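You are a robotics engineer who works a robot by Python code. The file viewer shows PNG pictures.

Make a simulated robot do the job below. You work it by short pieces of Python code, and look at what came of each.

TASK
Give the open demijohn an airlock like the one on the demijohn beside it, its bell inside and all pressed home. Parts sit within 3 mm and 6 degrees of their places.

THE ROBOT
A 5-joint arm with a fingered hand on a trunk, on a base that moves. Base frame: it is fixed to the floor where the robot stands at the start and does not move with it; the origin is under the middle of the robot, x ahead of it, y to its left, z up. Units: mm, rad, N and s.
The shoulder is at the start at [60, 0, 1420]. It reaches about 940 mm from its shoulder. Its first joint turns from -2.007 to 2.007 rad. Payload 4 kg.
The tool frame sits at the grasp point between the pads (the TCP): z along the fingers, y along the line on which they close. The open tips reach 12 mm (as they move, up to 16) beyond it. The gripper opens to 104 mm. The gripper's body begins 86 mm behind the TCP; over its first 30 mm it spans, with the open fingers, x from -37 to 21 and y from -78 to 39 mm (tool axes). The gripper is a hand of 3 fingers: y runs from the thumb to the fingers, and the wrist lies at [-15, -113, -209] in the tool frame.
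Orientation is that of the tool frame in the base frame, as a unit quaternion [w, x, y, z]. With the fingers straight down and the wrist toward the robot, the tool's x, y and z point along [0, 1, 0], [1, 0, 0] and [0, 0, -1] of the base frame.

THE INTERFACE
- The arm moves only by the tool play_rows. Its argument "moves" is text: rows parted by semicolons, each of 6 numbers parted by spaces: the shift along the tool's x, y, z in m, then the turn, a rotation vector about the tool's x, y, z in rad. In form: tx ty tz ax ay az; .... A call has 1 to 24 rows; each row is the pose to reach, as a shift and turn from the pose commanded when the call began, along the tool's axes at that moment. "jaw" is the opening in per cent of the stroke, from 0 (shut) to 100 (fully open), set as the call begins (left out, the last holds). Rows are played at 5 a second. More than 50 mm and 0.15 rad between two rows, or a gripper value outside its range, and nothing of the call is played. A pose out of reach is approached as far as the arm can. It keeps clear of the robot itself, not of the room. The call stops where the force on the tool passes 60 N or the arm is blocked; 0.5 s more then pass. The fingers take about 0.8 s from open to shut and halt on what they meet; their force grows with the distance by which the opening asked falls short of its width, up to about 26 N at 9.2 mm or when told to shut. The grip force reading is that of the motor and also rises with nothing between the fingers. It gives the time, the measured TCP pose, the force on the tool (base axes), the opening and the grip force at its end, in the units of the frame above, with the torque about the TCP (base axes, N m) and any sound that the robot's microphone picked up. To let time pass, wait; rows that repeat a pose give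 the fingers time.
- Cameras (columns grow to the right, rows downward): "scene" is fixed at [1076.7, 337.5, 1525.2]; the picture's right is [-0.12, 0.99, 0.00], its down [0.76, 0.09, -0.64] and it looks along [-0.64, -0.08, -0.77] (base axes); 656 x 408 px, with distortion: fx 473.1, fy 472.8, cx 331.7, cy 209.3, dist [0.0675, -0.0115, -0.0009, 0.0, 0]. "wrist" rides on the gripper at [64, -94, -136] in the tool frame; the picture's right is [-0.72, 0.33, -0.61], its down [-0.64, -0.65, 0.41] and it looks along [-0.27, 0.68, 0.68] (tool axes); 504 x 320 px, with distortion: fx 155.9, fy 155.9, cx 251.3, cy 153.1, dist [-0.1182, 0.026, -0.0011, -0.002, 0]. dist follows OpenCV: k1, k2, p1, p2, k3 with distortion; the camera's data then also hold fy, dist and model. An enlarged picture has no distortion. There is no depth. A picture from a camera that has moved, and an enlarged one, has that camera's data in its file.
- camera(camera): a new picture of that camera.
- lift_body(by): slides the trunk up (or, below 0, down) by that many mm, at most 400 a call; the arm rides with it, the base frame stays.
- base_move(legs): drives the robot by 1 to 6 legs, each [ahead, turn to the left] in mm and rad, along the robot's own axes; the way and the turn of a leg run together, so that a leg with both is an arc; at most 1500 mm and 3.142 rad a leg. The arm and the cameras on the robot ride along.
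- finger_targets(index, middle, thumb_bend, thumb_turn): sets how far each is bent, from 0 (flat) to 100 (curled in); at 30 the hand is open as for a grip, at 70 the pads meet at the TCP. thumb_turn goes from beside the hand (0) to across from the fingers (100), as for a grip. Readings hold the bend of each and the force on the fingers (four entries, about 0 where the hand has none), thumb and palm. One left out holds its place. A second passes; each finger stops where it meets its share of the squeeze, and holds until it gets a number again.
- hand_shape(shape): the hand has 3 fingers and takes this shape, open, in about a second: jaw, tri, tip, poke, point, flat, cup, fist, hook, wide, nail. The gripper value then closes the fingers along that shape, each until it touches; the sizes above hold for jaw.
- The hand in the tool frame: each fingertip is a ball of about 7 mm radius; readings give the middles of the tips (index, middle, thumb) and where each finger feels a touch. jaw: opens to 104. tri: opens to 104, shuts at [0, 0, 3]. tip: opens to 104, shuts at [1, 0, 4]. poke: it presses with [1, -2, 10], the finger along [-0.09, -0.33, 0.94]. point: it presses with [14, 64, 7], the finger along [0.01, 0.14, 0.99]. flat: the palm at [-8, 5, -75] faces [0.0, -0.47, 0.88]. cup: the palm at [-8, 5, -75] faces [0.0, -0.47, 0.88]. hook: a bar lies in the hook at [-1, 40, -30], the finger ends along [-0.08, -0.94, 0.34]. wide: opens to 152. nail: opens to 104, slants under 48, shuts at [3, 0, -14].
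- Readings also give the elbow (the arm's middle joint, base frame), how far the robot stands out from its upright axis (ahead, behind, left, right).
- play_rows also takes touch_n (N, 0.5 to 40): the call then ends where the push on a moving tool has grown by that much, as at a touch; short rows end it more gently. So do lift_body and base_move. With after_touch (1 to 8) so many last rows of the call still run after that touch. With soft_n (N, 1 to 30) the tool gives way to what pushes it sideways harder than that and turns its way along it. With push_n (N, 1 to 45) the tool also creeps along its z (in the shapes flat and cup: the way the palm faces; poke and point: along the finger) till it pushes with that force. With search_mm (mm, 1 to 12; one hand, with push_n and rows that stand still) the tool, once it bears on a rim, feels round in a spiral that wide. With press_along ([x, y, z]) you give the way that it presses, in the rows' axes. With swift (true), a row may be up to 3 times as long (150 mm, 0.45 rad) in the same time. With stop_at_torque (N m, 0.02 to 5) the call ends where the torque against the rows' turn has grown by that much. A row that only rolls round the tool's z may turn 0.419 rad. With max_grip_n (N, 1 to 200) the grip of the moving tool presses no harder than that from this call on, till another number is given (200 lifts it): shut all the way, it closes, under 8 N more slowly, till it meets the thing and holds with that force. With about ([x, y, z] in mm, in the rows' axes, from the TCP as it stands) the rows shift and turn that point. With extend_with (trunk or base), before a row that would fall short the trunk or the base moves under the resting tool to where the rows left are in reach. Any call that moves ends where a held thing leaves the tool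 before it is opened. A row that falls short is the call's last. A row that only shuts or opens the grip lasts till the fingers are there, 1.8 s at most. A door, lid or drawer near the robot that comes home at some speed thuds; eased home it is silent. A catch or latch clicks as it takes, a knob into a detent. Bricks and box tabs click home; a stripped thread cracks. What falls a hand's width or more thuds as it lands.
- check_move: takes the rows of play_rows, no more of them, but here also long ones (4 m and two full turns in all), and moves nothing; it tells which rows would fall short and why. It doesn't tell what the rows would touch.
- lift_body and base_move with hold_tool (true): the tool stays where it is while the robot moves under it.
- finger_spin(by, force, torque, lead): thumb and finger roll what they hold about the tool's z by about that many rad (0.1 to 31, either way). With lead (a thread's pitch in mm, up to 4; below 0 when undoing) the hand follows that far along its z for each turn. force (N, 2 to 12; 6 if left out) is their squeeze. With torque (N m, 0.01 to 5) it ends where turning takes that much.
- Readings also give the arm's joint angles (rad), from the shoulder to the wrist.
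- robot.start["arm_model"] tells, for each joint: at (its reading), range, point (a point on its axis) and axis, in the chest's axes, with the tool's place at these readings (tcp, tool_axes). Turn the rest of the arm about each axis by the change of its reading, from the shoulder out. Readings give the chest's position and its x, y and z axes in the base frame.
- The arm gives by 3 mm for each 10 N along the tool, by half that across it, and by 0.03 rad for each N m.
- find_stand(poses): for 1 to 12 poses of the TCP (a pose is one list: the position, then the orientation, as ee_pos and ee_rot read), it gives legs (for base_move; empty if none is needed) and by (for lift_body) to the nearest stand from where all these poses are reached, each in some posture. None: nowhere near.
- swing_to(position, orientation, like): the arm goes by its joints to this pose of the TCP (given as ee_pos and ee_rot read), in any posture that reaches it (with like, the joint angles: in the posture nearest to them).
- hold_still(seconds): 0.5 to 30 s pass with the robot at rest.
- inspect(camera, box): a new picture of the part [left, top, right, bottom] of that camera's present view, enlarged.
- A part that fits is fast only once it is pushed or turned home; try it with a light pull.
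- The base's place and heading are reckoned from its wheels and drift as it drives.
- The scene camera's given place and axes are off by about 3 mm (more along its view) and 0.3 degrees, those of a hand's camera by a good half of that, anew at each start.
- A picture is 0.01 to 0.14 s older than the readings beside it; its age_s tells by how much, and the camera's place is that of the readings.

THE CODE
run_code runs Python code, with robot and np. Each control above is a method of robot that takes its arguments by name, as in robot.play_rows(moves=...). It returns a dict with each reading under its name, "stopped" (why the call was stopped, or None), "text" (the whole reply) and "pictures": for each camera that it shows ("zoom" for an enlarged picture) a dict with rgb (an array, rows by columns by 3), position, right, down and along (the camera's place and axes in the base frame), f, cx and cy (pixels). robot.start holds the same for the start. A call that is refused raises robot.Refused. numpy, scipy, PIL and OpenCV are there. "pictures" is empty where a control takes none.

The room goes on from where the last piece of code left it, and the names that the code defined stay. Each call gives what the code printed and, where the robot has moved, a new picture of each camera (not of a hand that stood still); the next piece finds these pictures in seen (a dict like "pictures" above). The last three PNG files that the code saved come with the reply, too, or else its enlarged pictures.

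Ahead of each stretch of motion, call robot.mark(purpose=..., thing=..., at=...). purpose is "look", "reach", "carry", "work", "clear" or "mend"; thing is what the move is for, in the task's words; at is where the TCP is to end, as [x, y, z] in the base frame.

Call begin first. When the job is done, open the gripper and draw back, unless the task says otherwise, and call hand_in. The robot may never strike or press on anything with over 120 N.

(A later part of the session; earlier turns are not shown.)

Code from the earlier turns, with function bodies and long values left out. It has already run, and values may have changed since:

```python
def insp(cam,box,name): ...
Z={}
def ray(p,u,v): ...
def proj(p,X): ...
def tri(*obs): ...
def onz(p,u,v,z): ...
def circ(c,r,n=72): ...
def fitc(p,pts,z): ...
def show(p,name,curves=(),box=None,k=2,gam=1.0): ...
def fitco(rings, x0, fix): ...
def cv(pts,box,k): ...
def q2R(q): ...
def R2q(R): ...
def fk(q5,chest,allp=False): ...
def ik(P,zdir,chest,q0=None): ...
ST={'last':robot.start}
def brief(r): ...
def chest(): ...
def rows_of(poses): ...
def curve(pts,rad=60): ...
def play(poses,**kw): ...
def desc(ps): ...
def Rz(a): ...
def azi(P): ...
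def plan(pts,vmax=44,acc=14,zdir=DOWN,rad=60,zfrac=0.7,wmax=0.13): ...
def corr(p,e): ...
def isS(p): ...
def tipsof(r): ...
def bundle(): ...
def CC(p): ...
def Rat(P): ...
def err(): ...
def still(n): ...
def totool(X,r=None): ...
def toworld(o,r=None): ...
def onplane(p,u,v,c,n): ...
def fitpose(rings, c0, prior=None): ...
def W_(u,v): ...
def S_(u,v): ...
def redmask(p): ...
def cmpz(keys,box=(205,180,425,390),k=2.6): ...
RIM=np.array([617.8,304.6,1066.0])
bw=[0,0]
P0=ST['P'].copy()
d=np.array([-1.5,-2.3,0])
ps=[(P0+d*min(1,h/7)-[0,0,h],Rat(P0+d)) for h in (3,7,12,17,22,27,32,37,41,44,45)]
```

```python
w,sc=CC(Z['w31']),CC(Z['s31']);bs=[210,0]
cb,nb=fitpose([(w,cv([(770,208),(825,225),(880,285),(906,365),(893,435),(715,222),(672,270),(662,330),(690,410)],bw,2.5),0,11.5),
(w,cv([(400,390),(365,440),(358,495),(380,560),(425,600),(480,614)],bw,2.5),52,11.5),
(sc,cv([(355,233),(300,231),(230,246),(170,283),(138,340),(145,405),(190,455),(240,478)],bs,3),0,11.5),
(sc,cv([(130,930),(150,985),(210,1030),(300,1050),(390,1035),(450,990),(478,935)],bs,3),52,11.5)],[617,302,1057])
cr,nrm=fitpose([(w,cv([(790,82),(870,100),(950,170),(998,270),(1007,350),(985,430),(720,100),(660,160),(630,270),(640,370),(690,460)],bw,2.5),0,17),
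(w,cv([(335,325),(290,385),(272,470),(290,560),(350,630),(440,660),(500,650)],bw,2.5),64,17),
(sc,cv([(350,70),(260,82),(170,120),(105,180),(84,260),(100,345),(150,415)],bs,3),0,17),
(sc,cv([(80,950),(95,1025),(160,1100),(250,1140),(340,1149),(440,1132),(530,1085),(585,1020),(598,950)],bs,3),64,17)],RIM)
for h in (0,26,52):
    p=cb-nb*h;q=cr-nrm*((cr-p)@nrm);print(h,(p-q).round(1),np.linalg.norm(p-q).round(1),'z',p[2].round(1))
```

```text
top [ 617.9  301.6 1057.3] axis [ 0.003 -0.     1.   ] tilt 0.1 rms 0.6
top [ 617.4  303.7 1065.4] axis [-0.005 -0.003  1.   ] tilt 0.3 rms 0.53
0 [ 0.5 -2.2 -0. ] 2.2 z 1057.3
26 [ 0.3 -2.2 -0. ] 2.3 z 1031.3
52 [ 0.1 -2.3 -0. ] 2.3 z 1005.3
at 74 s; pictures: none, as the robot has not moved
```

```python
cp=CC(Z['cap'])
cap=fitco([(cp,[(325,109),(375,121),(408,152),(416,185),(400,230),(360,260),(300,272),(250,257),(220,225),(214,200),(230,155),(270,121)],'zt','r'),
 (cp,[(228,262),(255,292),(300,308),(345,304),(390,280),(415,245)],'z0','r')],dict(x=555,y=96,zt=712,r=21,z0=701),dict(z0=701))
ST['P']=np.array([618.0,303.8,1080.3]);P0=ST['P']
CAP=np.array([cap['x'],cap['y'],cap['zt']]);Rg=Rat(CAP);G=CAP+Rg@np.array([2.0,0,0])
robot.mark(purpose='reach',thing='cap',at=[G[0],G[1],713])
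ps=plan([[P0[0],P0[1],1118],[566,125,1060],[G[0]+1,G[1],880],[G[0]+1,G[1],755]],rad=70,acc=12)
desc(ps)
r=play(ps,jaw=58)
Z['w32']=insp('wrist',[200,165,265,220],'w32')
Z['s32']=insp('scene',[205,205,290,285],'s32')
```

```text
{'x': 555.46, 'y': 93.55, 'zt': 713.79, 'r': 20.2, 'z0': 701} rms 0.29
[ 617.9  303.6 1087.4] 7.1 0.001
[ 615.1  293.8 1102.3] 18.0 0.012
[ 606.6  264.7 1103.7] 30.3 0.037
[ 595.2  225.3 1092.5] 42.6 0.054
[ 583.6  185.5 1079.5] 43.4 0.059
[ 572.9  149.1 1059. ] 43.2 0.059
[ 565.4  123.8 1025. ] 43.1 0.044
[561.8 112.5 983.4] 43.2 0.02
[559.5 105.5 940.6] 43.4 0.013
[557.6 100.  897.6] 43.4 0.01
[556.5  96.7 854.4] 43.4 0.006
[556.2  95.5 811.8] 42.6 0.002
[556.2  95.5 781. ] 30.8 0.0
[556.2  95.5 762.1] 18.9 0.0
[556.2  95.5 755. ] 7.1 0.0
t 77.1 stop None | pos [552.1, 95.7, 756.3] cmd [556.2  95.5 755. ] z [-0.004  0.001 -1.   ] F [0.4, 0.0, -0.4] M [-0.03, 0.0, -0.01] open 59.3 grip 0.2 
   tips [[5.1, 36.1, 3.7], [-10.8, 36.9, 4.0], [-0.4, -37.8, 3.2]] ff [0.0, 0.0, 0.0, 0.0, 0.0, 0.0] chest [0.4, 0.8, 1179.5]
   > joints allow a turn about the tool's z of: [0.0, 0.0]
w32 (319, 504, 3) {'position': array([449.5, 145. , 891.2]), 'right': array([ 0.4383, -0.6598,  0.6104]), 'down': array([-0.5452, -0.7351, -0.403 ]), 'along': array([ 0.7146, -0.1561, -0.6819]), 'f': 865.6, 'cx': 359.9, 'cy': -66.1, 'age_s': 0.029}
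s32 (412, 656, 3) {'position': array([1076.7,  337.5, 1525.2]), 'right': array([-0.118,  0.993,  0.   ]), 'down': array([ 0.7629,  0.0906, -0.6401]), 'along': array([-0.6357, -0.0755, -0.7683]), 'f': 2436.3, 'cx': 759.8, 'cy': 22.1, 'age_s': 0.059}
at 77 s; pictures: scene, wrist, w32.png, s32.png
```

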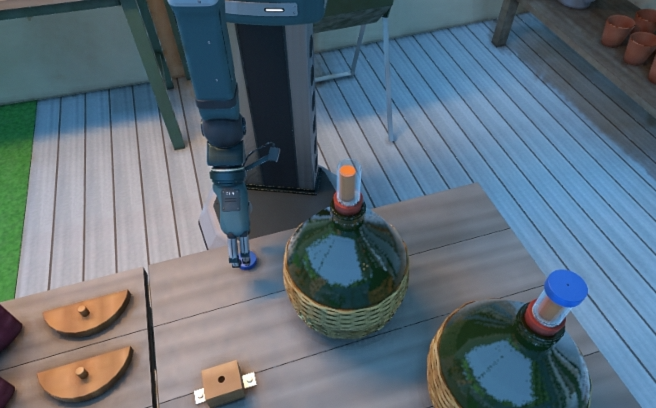

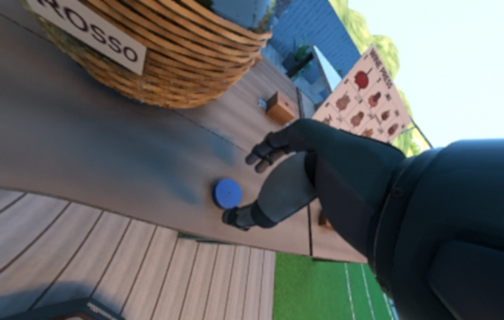

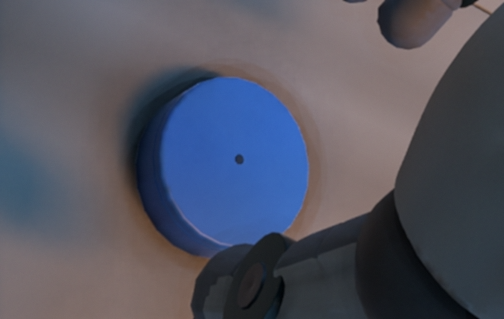

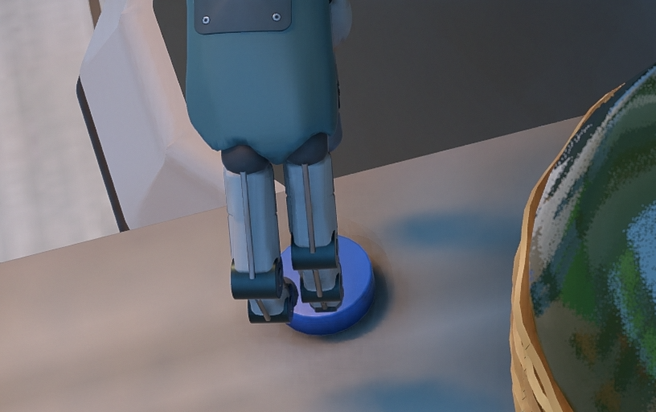

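```python
X,e=tri((CC(Z['w32']),239,159.5),(CC(Z['cap']),314,189));print(X,e,onz(CC(Z['w32']),239,159.5,713.8))
CAP=X.copy();Rg=Rat(CAP);G=CAP+Rg@np.array([2.2,0.3,0]);e=err();print(G,e)
T0=G-e;P0=ST['P'].copy()
ps=[]
for z in (751,746,741,736,731,726,721,717,714.5,713,712,711):
    f=min(1,(756.3-z)/20);P=np.r_[P0[:2]+(T0[:2]-P0[:2])*f,z-e[2]];ps.append((P,Rat(P)))
r=play(ps,touch_n=2)
print('cap in tool',totool(CAP))
Z['w33']=insp('wrist',[205,150,285,220],'w33')
Z['s33']=insp('scene',[210,225,280,285],'s33')
```

```text
[555.1  93.6 713.5] [0.3, 0.3] [554.9054845   94.04302074 713.8       ]
[555.05570294  95.81991842 713.5       ] [-4.05109284  0.17399991  1.3       ]
t 80.0 stop stopped in row 12: the force on the tool changed by as much as was asked; the commanded pose now lies on the row's line, as far along as the tool got | pos [556.2, 95.5, 710.9] cmd [556.2  95.5 710.9] z [-0.004  0.001 -1.   ] F [-1.1, 0.3, 1.6] M [0.0, -0.04, 0.03] open 59.3 grip 0.1 
   tips [[5.1, 36.1, 3.7], [-10.8, 36.9, 4.0], [-0.4, -37.8, 3.2]] ff [0.1, 0.9, 0.0, 0.1, 0.0, 0.0] chest [0.4, 0.8, 1179.5]
   > touch: [-, [-7.6, 37.1, 11.6], -]
   > joints allow a turn about the tool's z of: [0.0, 0.0]
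   > stopped in row 12: the force on the tool changed by as much as was asked; the commanded pose now lies on the row's line, as far along as the tool got
cap in tool [-1.69585878 -1.39944907 -2.59723031]
w33 (319, 504, 3) {'position': array([453.7, 145.4, 848.5]), 'right': array([ 0.4382, -0.6603,  0.6099]), 'down': array([-0.5446, -0.7349, -0.4042]), 'along': array([ 0.7151, -0.155 , -0.6816]), 'f': 687.7, 'cx': 280.2, 'cy': 13.5, 'age_s': 0.035}
s33 (412, 656, 3) {'position': array([1076.7,  337.5, 1525.2]), 'right': array([-0.118,  0.993,  0.   ]), 'down': array([ 0.7629,  0.0906, -0.6401]), 'along': array([-0.6357, -0.0755, -0.7683]), 'f': 3249.5, 'cx': 921.0, 'cy': -107.9, 'age_s': 0.064}
at 80 s; pictures: scene, wrist, w33.png, s33.png
```

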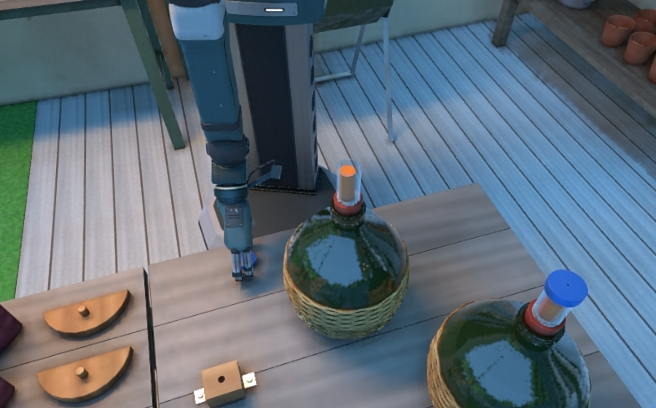

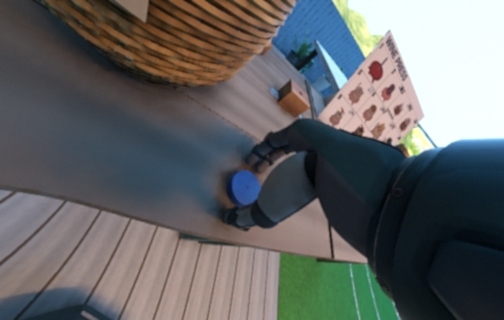

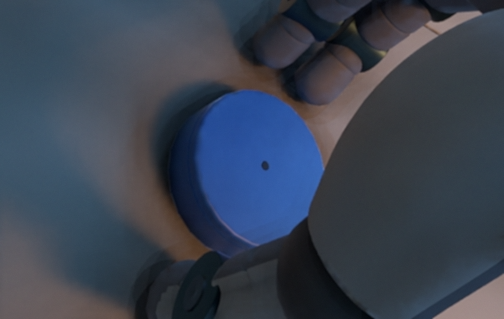

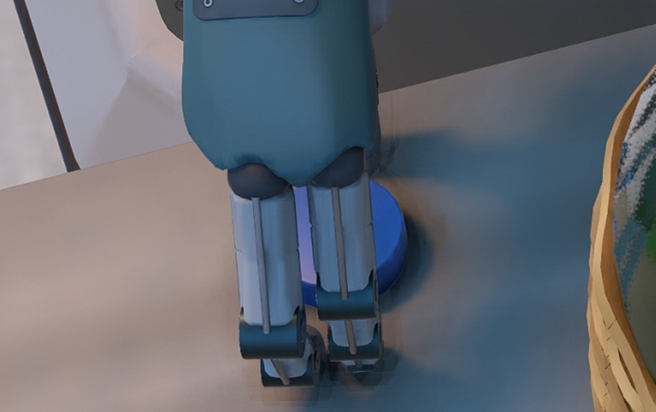

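```python
ST['R']=Rat(ST['P']+[2,0,0])
P1=ST['P']+[-0.5,0,1.2]
r=play([(P1,ST['R'])]*4,jaw=0,max_grip_n=16)
Z['w34']=insp('wrist',[205,150,285,220],'w34')
Z['s34']=insp('scene',[210,225,280,285],'s34')
```

```text
t 81.2 stop None | pos [557.1, 96.0, 712.4] cmd [555.7  95.5 712.1] z [-0.004  0.001 -1.   ] F [0.8, 0.7, 0.1] M [0.04, 0.01, -0.01] open 32.3 grip 8.9 
   tips [[5.9, 23.1, 4.2], [-11.1, 23.7, 5.5], [0.0, -27.1, 3.6]] ff [1.2, 1.5, 0.0, 0.0, 2.6, 0.0] chest [0.5, 0.8, 1179.5]
   > mean force: [-0.34, -0.05, 0.01]
   > touch: [[3.9, 18.7, 3.8], [-9.8, 18.4, 2.8], [-1.0, -20.9, 3.6]]
   > joints allow a turn about the tool's z of: [0.0, 0.0]
w34 (319, 504, 3) {'position': array([453.8, 145.9, 849.3]), 'right': array([ 0.4392, -0.658 ,  0.6117]), 'down': array([-0.5445, -0.7365, -0.4013]), 'along': array([ 0.7146, -0.1568, -0.6817]), 'f': 687.7, 'cx': 280.2, 'cy': 13.5, 'age_s': 0.035}
s34 (412, 656, 3) {'position': array([1076.7,  337.5, 1525.2]), 'right': array([-0.118,  0.993,  0.   ]), 'down': array([ 0.7629,  0.0906, -0.6401]), 'along': array([-0.6357, -0.0755, -0.7683]), 'f': 3249.5, 'cx': 921.0, 'cy': -107.9, 'age_s': 0.098}
at 81 s; pictures: scene, wrist, w34.png, s34.png
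```

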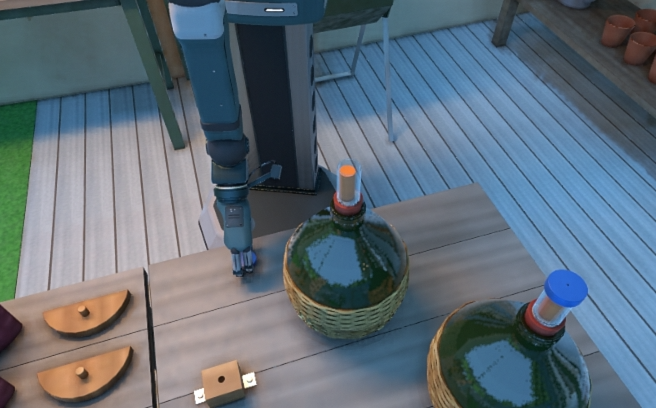

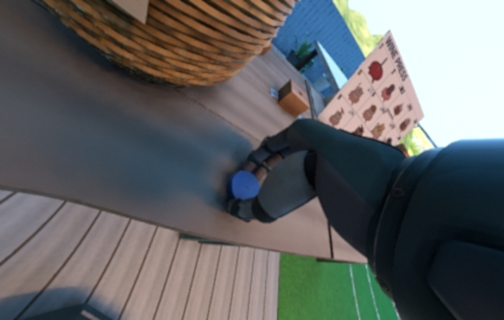

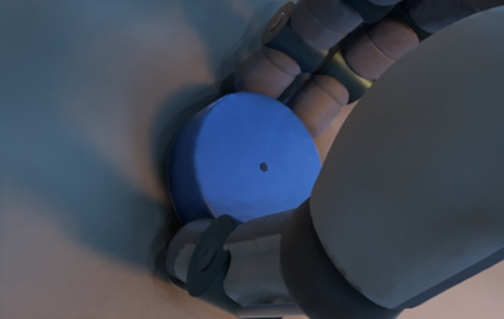

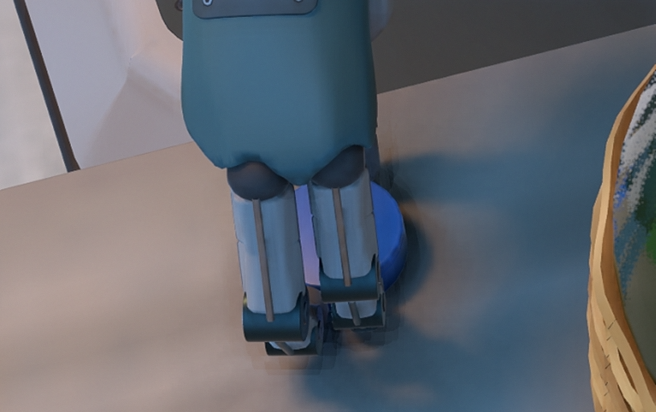

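```python
Z['s35']=insp('scene',[325,152,372,218],'s35')
RIM=np.array([617.7,304.3,1066.0]);Rn=Rat(RIM);G=RIM+[0,0,22]-Rn@np.array([-1.7,-1.5,0]);print(G)
robot.mark(purpose='carry',thing='cap',at=[G[0],G[1],1068])
ST['P']=np.array([558.5,95.6,712.2]);P0=ST['P']
ps=still(1)+plan([[P0[0],P0[1],900],[570,140,1105],[G[0]-4,G[1]-14,1112],G+[1.5,-1,0]],rad=90,acc=11)
desc(ps)
r=play(ps)
Z['w36']=insp('wrist',[205,155,280,220],'w36')
Z['s36']=insp('scene',[322,130,382,200],'s36')
show(Z['w36'],'a',k=2.5,gam=.8)
show(Z['s36'],'b',box=[170,0,490,412],k=3,gam=.9)
```

```text
s35 (412, 656, 3) {'position': array([1076.7,  337.5, 1525.2]), 'right': array([-0.118,  0.993,  0.   ]), 'down': array([ 0.7629,  0.0906, -0.6401]), 'along': array([-0.6357, -0.0755, -0.7683]), 'f': 2953.0, 'cx': 223.1, 'cy': 357.2, 'age_s': 0.098}
[ 618.25644663  306.49780963 1088.        ]
[558.5  95.6 712.2] 0.0 0.0
[558.5  95.6 718.5] 6.3 0.0
[558.5  95.6 735.3] 16.8 0.0
[558.5  95.6 762.5] 27.3 0.0
[558.5  95.6 800.3] 37.7 0.0
[558.7  96.2 842.2] 41.9 0.001
[559.3  98.9 884.1] 41.9 0.005
[560.6 103.6 925.7] 41.9 0.009
[562.3 110.4 967.1] 41.9 0.012
[ 564.6  119.  1008. ] 41.9 0.016
[ 567.7  130.6 1048.1] 41.9 0.021
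[ 574.   153.1 1082.6] 41.7 0.038
[ 583.8  187.6 1103.6] 41.5 0.056
[ 595.4  227.4 1108.9] 41.8 0.059
[ 606.1  263.6 1107.7] 37.7 0.049
[ 613.9  289.  1102.1] 27.2 0.032
[ 618.4  302.3 1093.2] 16.6 0.016
[ 619.8  305.5 1088. ] 6.3 0.004
t 85.3 stop None | pos [617.0, 305.7, 1089.1] cmd [ 619.8  305.5 1088. ] z [-0.002  0.001 -1.   ] F [0.1, 0.9, 0.5] M [0.01, -0.03, 0.01] open 32.2 grip 16.3 
   tips [[7.2, 21.1, 3.0], [-11.3, 23.7, 4.0], [0.8, -25.0, 3.3]] ff [9.1, 6.2, 0.0, 0.1, 14.6, 0.1] chest [0.3, 0.8, 1179.5]
   > touch: [[6.6, 17.4, 3.3], [-9.9, 19.5, 3.0], [-0.2, -20.0, 2.5]]
   > joints allow a turn about the tool's z of: [0.0, 0.0]
w36 (319, 504, 3) {'position': array([ 504.5,  320.1, 1225.3]), 'right': array([ 0.6212, -0.49  ,  0.6116]), 'down': array([-0.288 , -0.8685, -0.4033]), 'along': array([ 0.7288,  0.0744, -0.6806]), 'f': 738.6, 'cx': 294.7, 'cy': -9.1, 'age_s': 0.023}
s36 (412, 656, 3) {'position': array([1076.7,  337.5, 1525.2]), 'right': array([-0.118,  0.993,  0.   ]), 'down': array([ 0.7629,  0.0906, -0.6401]), 'along': array([-0.6357, -0.0755, -0.7683]), 'f': 2784.8, 'cx': 208.5, 'cy': 466.1, 'age_s': 0.053}
at 85 s; pictures: scene, wrist, s36.png, a.png, b.png
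```

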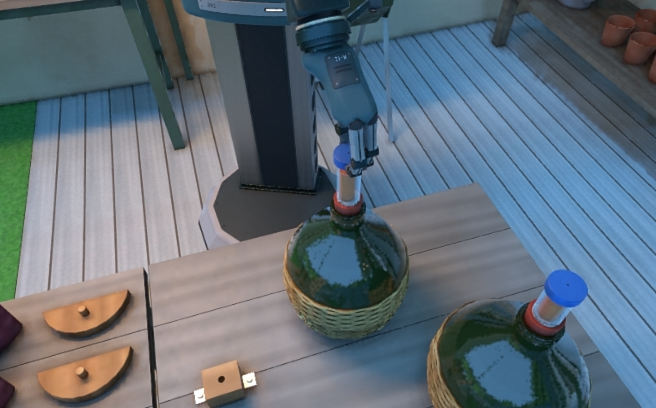

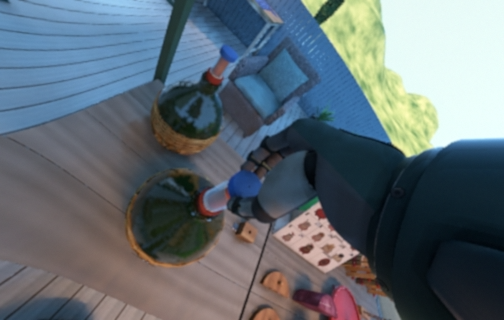

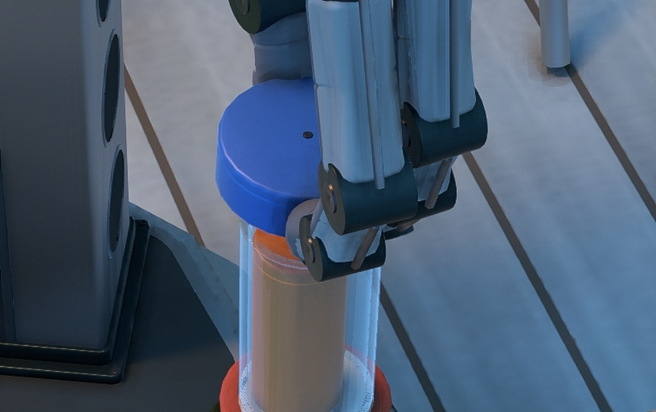

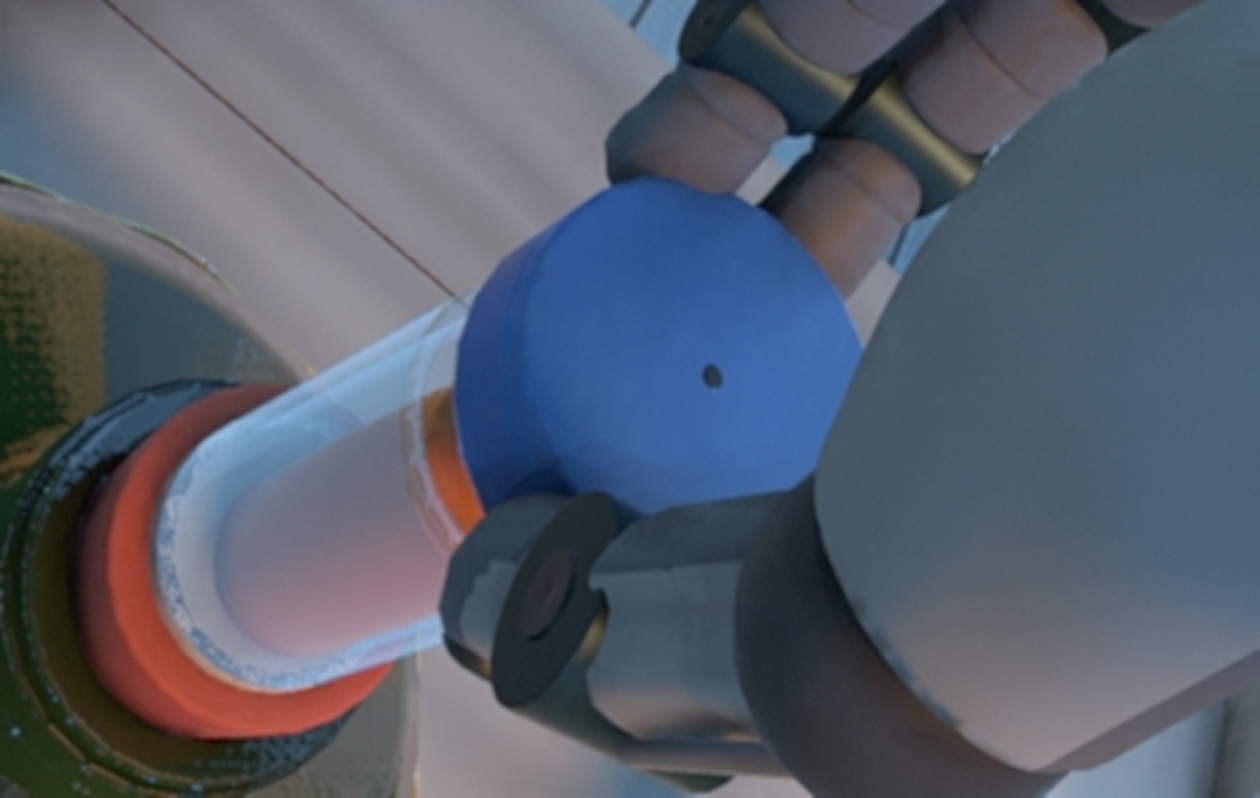

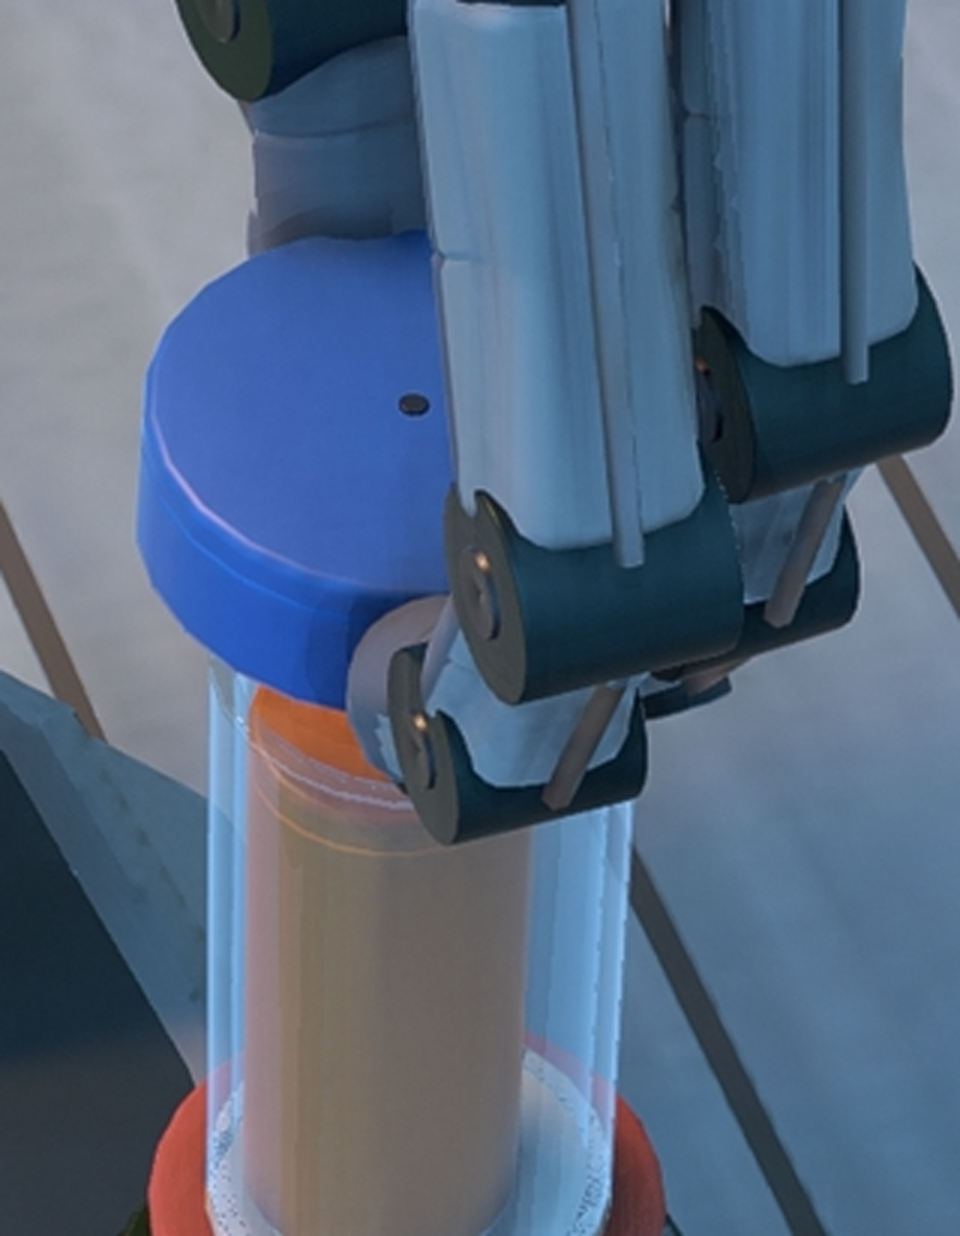

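```python
w,sc=CC(Z['w36']),CC(Z['s36']);bs=[170,0]
vent,e=tri((w,*cv([(712,376)],bw,2.5)[0]),(sc,*cv([(414,404)],bs,3)[0]));print('vent',vent,e)
cc,nc=fitpose([(w,cv([(650,178),(740,200),(800,245),(850,320),(605,190),(550,240),(523,320),(535,420),(590,490)],bw,2.5),0.5,20.1),
(w,cv([(500,262),(468,310),(455,380),(462,450),(485,510)],bw,2.5),12.7,20.1),
(sc,cv([(310,238),(240,268),(175,325),(146,385),(160,460),(215,525),(300,572),(400,596)],bs,3),0.5,20.1),
(sc,cv([(138,530),(150,590),(195,645),(265,688),(340,710)],bs,3),12.7,20.1)],vent)
print('cap bottom',(cc-12.7*nc).round(1))
cs=[circ([617.7,304.3,1066],17,48),circ([617.7,304.3,1002],17,48),circ(vent,20.1,48),circ(vent-[0,0,12.7],20.1,48)]
show(w,'a',cs,k=2.5,gam=.8);show(sc,'b',cs,box=[170,0,490,412],k=3,gam=.9)
show(CC(Z['s35']),'c',[circ([617.7,304.3,1066],17,48),circ([617.7,304.3,1002],17,48),circ([617.9,302.1,1057.5],11.5,36),circ([617.9,302.1,1005.5],11.5,36)],box=[220,0,440,412],k=3,gam=.9)
```

```text
vent [ 618.4  303.3 1092.3] [0.0, 0.0]
top [ 618.7  303.4 1092.2] axis [0.01  0.076 0.997] tilt 4.4 rms 0.45
cap bottom [ 618.6  302.5 1079.5]
at 85 s; pictures: a.png, b.png, c.png
```

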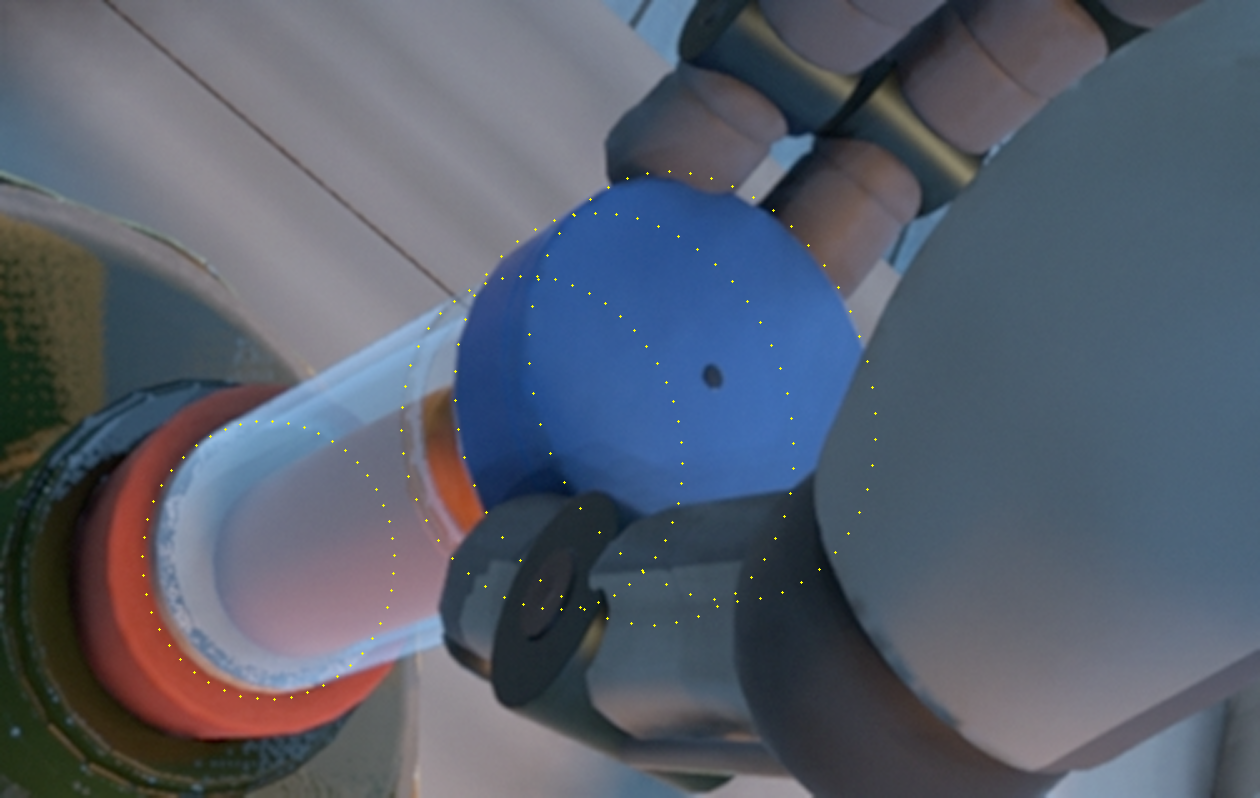

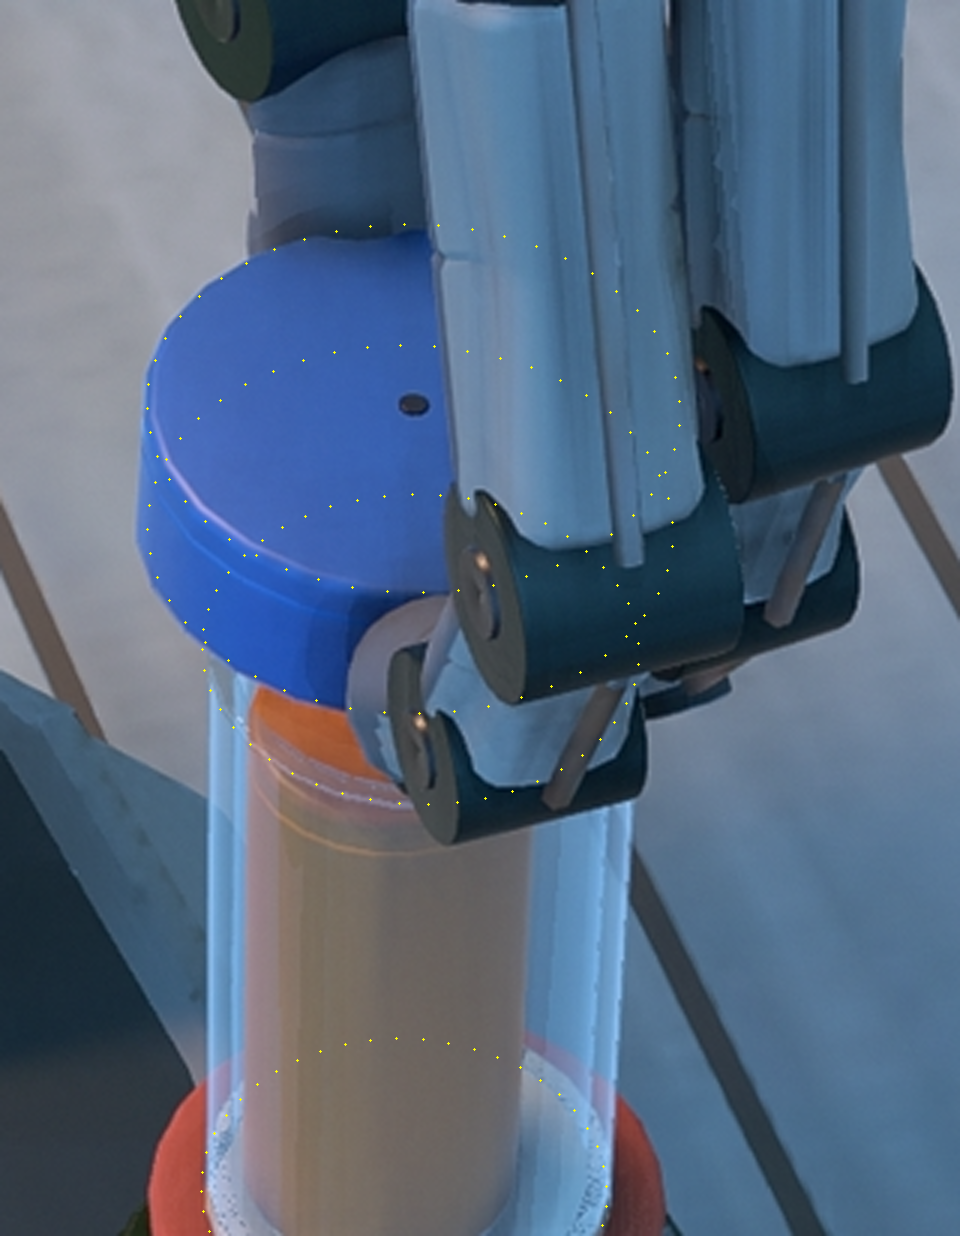

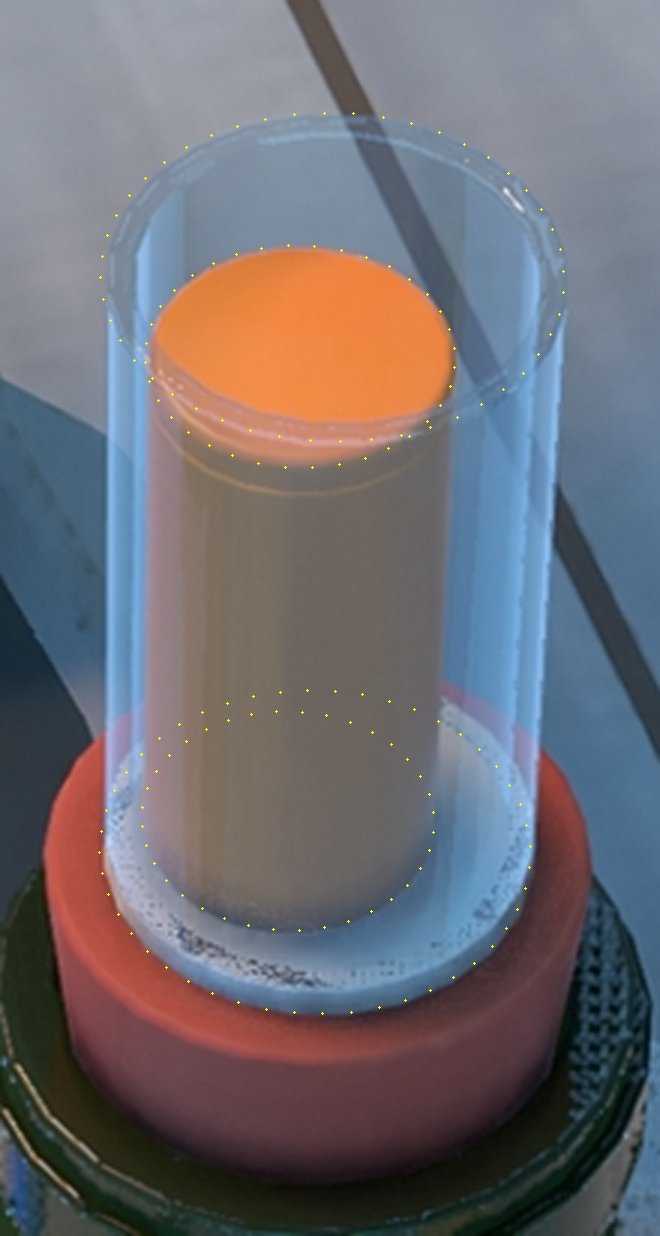

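```python
P0=ST['P'].copy();d=np.array([-0.5,1.5,0])
ps=[(P0+d*min(1,h/6)-[0,0,h],Rat(P0+d)) for h in (3,7,10,11)]
r=play(ps)
Z['w37']=insp('wrist',[205,155,280,220],'w37')
Z['s37']=insp('scene',[322,130,382,200],'s37')
def darkspot(p,u,v,R=9):
    a=p['rgb'][v-R:v+R+1,u-R:u+R+1,2].astype(float);m=np.clip(np.median(a)-a-25,0,None)
    yy,xx=np.mgrid[-R:R+1,-R:R+1];return u+(m*xx).sum()/m.sum(),v+(m*yy).sum()/m.sum()
w,sc=CC(Z['w37']),CC(Z['s37'])
g=proj(sc,vent+d-[0,0,11])[0].round().astype(int)
a=darkspot(w,285,150);b=darkspot(sc,*g,R=12);print(a,b)
vent2,e=tri((w,*a),(sc,*b));print(vent2,e)
cs=[circ([617.8,304.5,1066],17,48),circ([617.8,304.5,1002],17,48),circ(vent2,20.1,48),circ(vent2-[0,0,12.7],20.1,48)]
show(w,'a',cs,k=2.5,gam=.8);show(sc,'b',cs,box=[170,0,490,412],k=3,gam=.9)
```

```text
t 86.5 stop None | pos [616.8, 307.8, 1078.5] cmd [ 619.3  307.  1077. ] z [-0.002  0.004 -1.   ] F [0.5, 0.0, -0.2] M [0.0, 0.0, 0.0] open 31.9 grip 15.8 
   tips [[5.7, 22.2, 4.5], [-11.3, 23.7, 4.0], [0.8, -25.0, 3.3]] ff [9.6, 6.4, 0.1, 0.1, 14.7, 0.1] chest [0.5, 0.9, 1179.5]
   > touch: [[5.1, 17.9, 3.1], [-10.3, 19.0, 2.7], [0.6, -19.6, 1.8]]
   > joints allow a turn about the tool's z of: [0.0, 0.0]
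w37 (319, 504, 3) {'position': array([ 504.9,  321.2, 1214.7]), 'right': array([ 0.6227, -0.4892,  0.6107]), 'down': array([-0.286 , -0.8687, -0.4043]), 'along': array([ 0.7283,  0.0771, -0.6809]), 'f': 738.6, 'cx': 294.7, 'cy': -9.1, 'age_s': 0.053}
s37 (412, 656, 3) {'position': array([1076.7,  337.5, 1525.2]), 'right': array([-0.118,  0.993,  0.   ]), 'down': array([ 0.7629,  0.0906, -0.6401]), 'along': array([-0.6357, -0.0755, -0.7683]), 'f': 2784.8, 'cx': 208.5, 'cy': 466.1, 'age_s': 0.05}
(np.float64(284.87412587412587), np.float64(150.6404428904429)) (np.float64(314.2241935483871), np.float64(171.5794930875576))
[ 618.9  304.9 1081.4] [0.2, 0.2]
at 86 s; pictures: scene, wrist, s37.png, a.png, b.png
```

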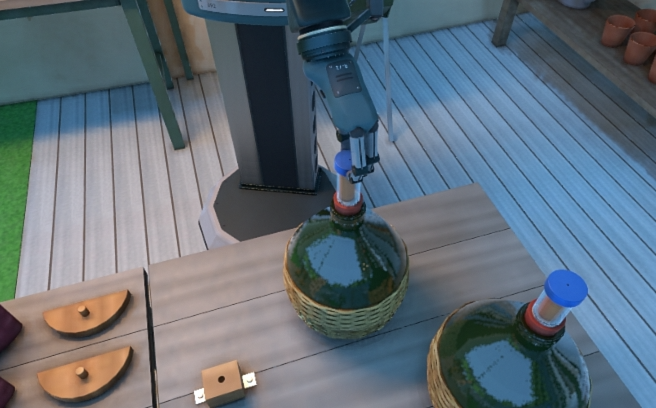

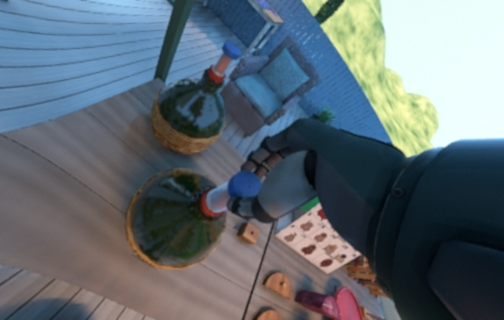

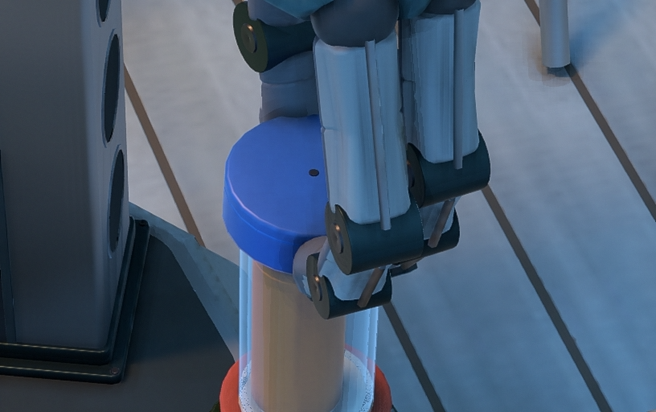

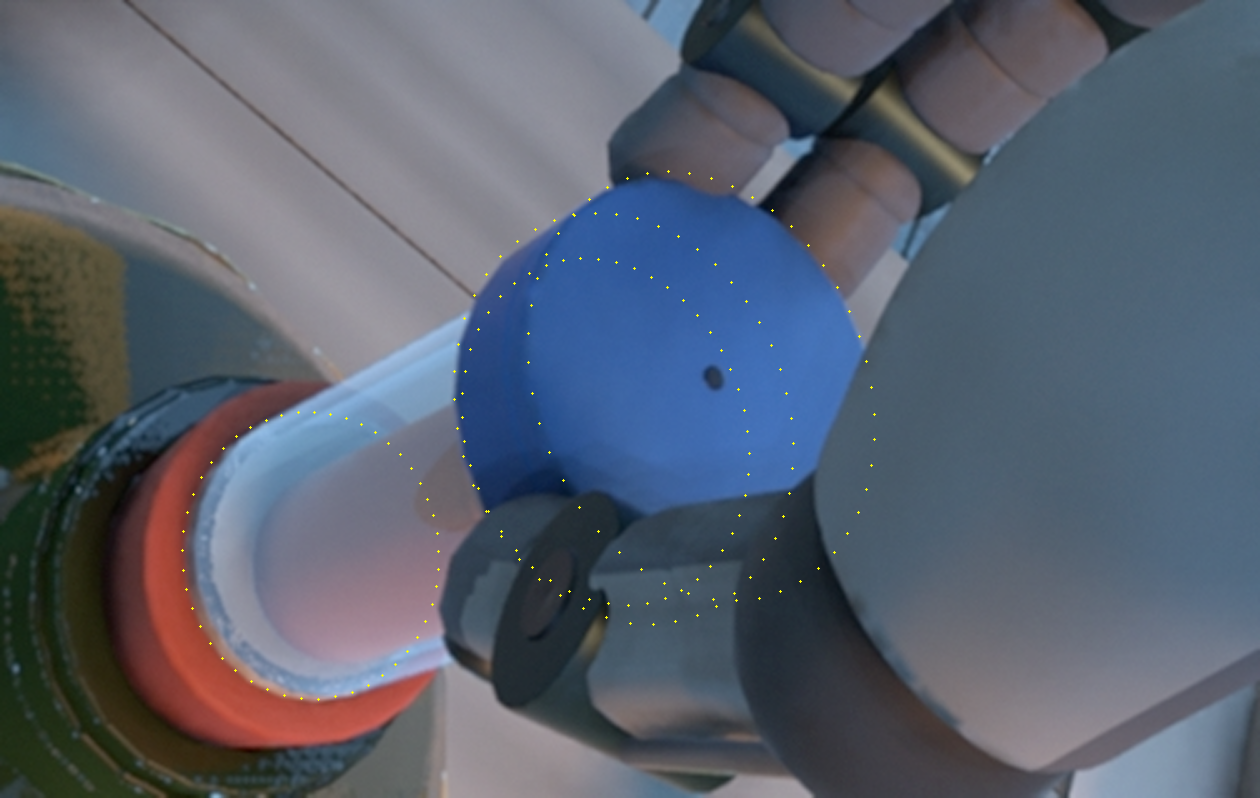

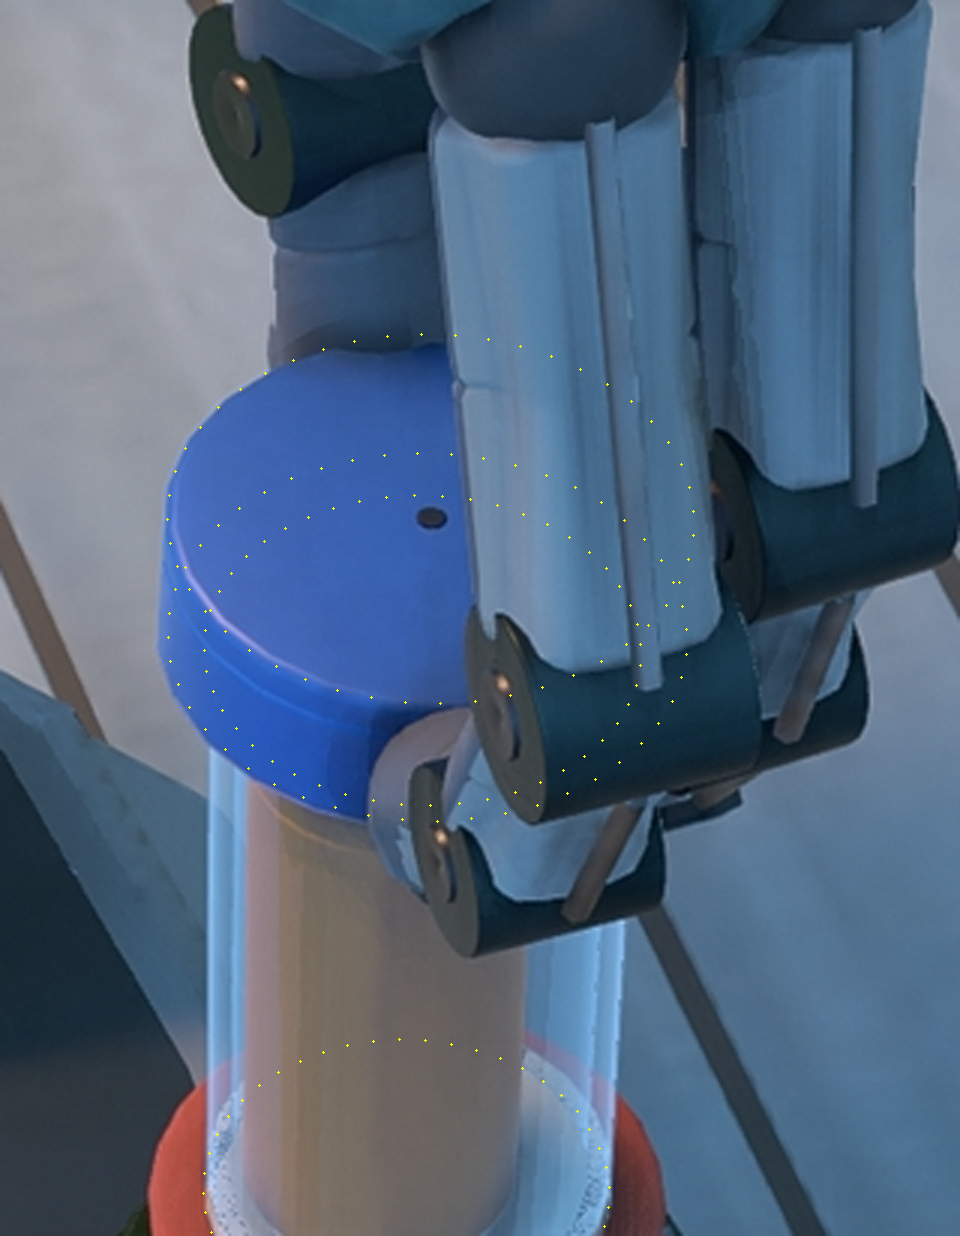

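```python
P0=ST['P'].copy();d=np.array([-0.7,-0.1,0])
ps=[(P0+d*min(1,h/2)-[0,0,h],Rat(P0+d)) for h in (1.5,3,5,7,9,11,12.5,14,15.5,17)]
r=play(ps,touch_n=7)
Z['w38']=insp('wrist',[205,155,280,220],'w38')
Z['s38']=insp('scene',[322,140,382,215],'s38')
```

```text
t 88.1 stop stopped in row 6: the force on the tool changed by as much as was asked; the commanded pose now lies on the row's line, as far along as the tool got | pos [616.4, 307.6, 1076.1] cmd [ 616.4  307.6 1076.1] z [-0.002  0.004 -1.   ] F [0.4, -0.1, 2.6] M [0.02, 0.0, -0.03] open 31.1 grip 16.1 
   tips [[5.5, 21.8, 3.5], [-11.3, 23.7, 4.0], [0.1, -23.4, 2.8]] ff [9.5, 7.6, 0.1, 0.1, 14.9, 0.0] chest [0.4, 0.8, 1179.4]
   > touch: [[3.4, 18.2, 3.9], [-10.5, 19.0, 3.3], [-1.5, -20.2, 2.2]]
   > joints allow a turn about the tool's z of: [0.0, 0.0]
   > stopped in row 6: the force on the tool changed by as much as was asked; the commanded pose now lies on the row's line, as far along as the tool got
w38 (319, 504, 3) {'position': array([ 504.5,  321.5, 1211.4]), 'right': array([ 0.6212, -0.4922,  0.6098]), 'down': array([-0.2877, -0.867 , -0.4067]), 'along': array([ 0.7289,  0.0772, -0.6802]), 'f': 738.6, 'cx': 294.7, 'cy': -9.1, 'age_s': 0.022}
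s38 (412, 656, 3) {'position': array([1076.7,  337.5, 1525.2]), 'right': array([-0.118,  0.993,  0.   ]), 'down': array([ 0.7629,  0.0906, -0.6401]), 'along': array([-0.6357, -0.0755, -0.7683]), 'f': 2600.3, 'cx': 216.4, 'cy': 380.2, 'age_s': 0.085}
at 88 s; pictures: scene, wrist, w38.png, s38.png
```

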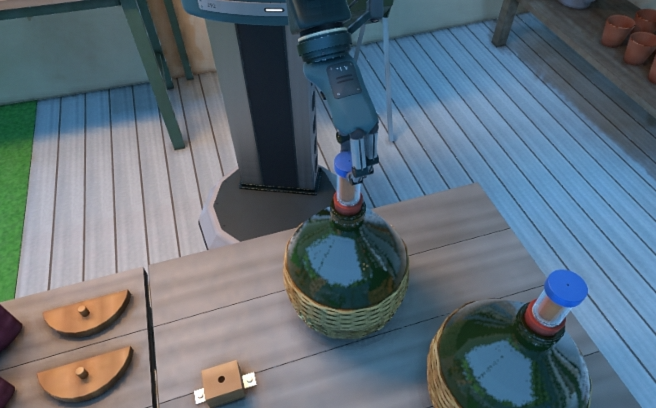

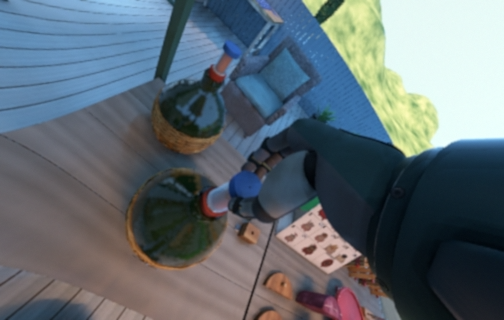

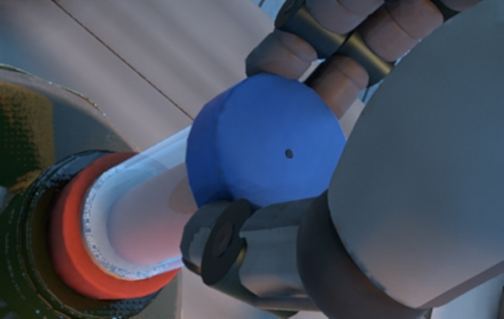

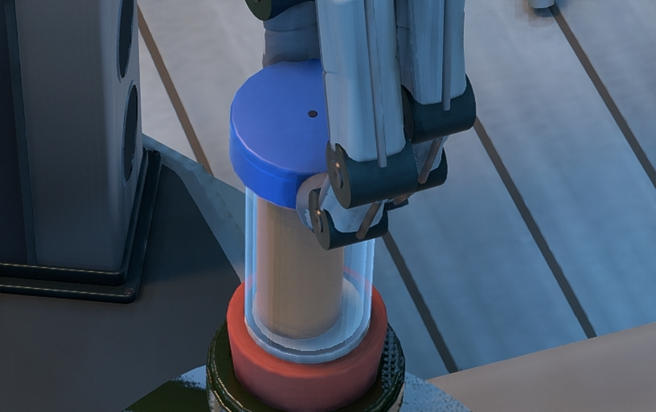

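```python
Z['s38b']=insp('scene',[328,146,368,186],'s38b')
Z['w38b']=insp('wrist',[215,163,265,208],'w38b')
show(Z['w38b'],'a',k=2.5,gam=.7);show(Z['s38b'],'b',box=[130,0,530,412],k=3,gam=.8)
```

```text
s38b (412, 656, 3) {'position': array([1076.7,  337.5, 1525.2]), 'right': array([-0.118,  0.993,  0.   ]), 'down': array([ 0.7629,  0.0906, -0.6401]), 'along': array([-0.6357, -0.0755, -0.7683]), 'f': 4867.7, 'cx': 160.1, 'cy': 650.8, 'age_s': 0.085}
w38b (319, 504, 3) {'position': array([ 504.5,  321.5, 1211.4]), 'right': array([ 0.6212, -0.4922,  0.6098]), 'down': array([-0.2877, -0.867 , -0.4067]), 'along': array([ 0.7289,  0.0772, -0.6802]), 'f': 1074.7, 'cx': 331.0, 'cy': -68.1, 'age_s': 0.022}
at 88 s; pictures: w38b.png, a.png, b.png
```

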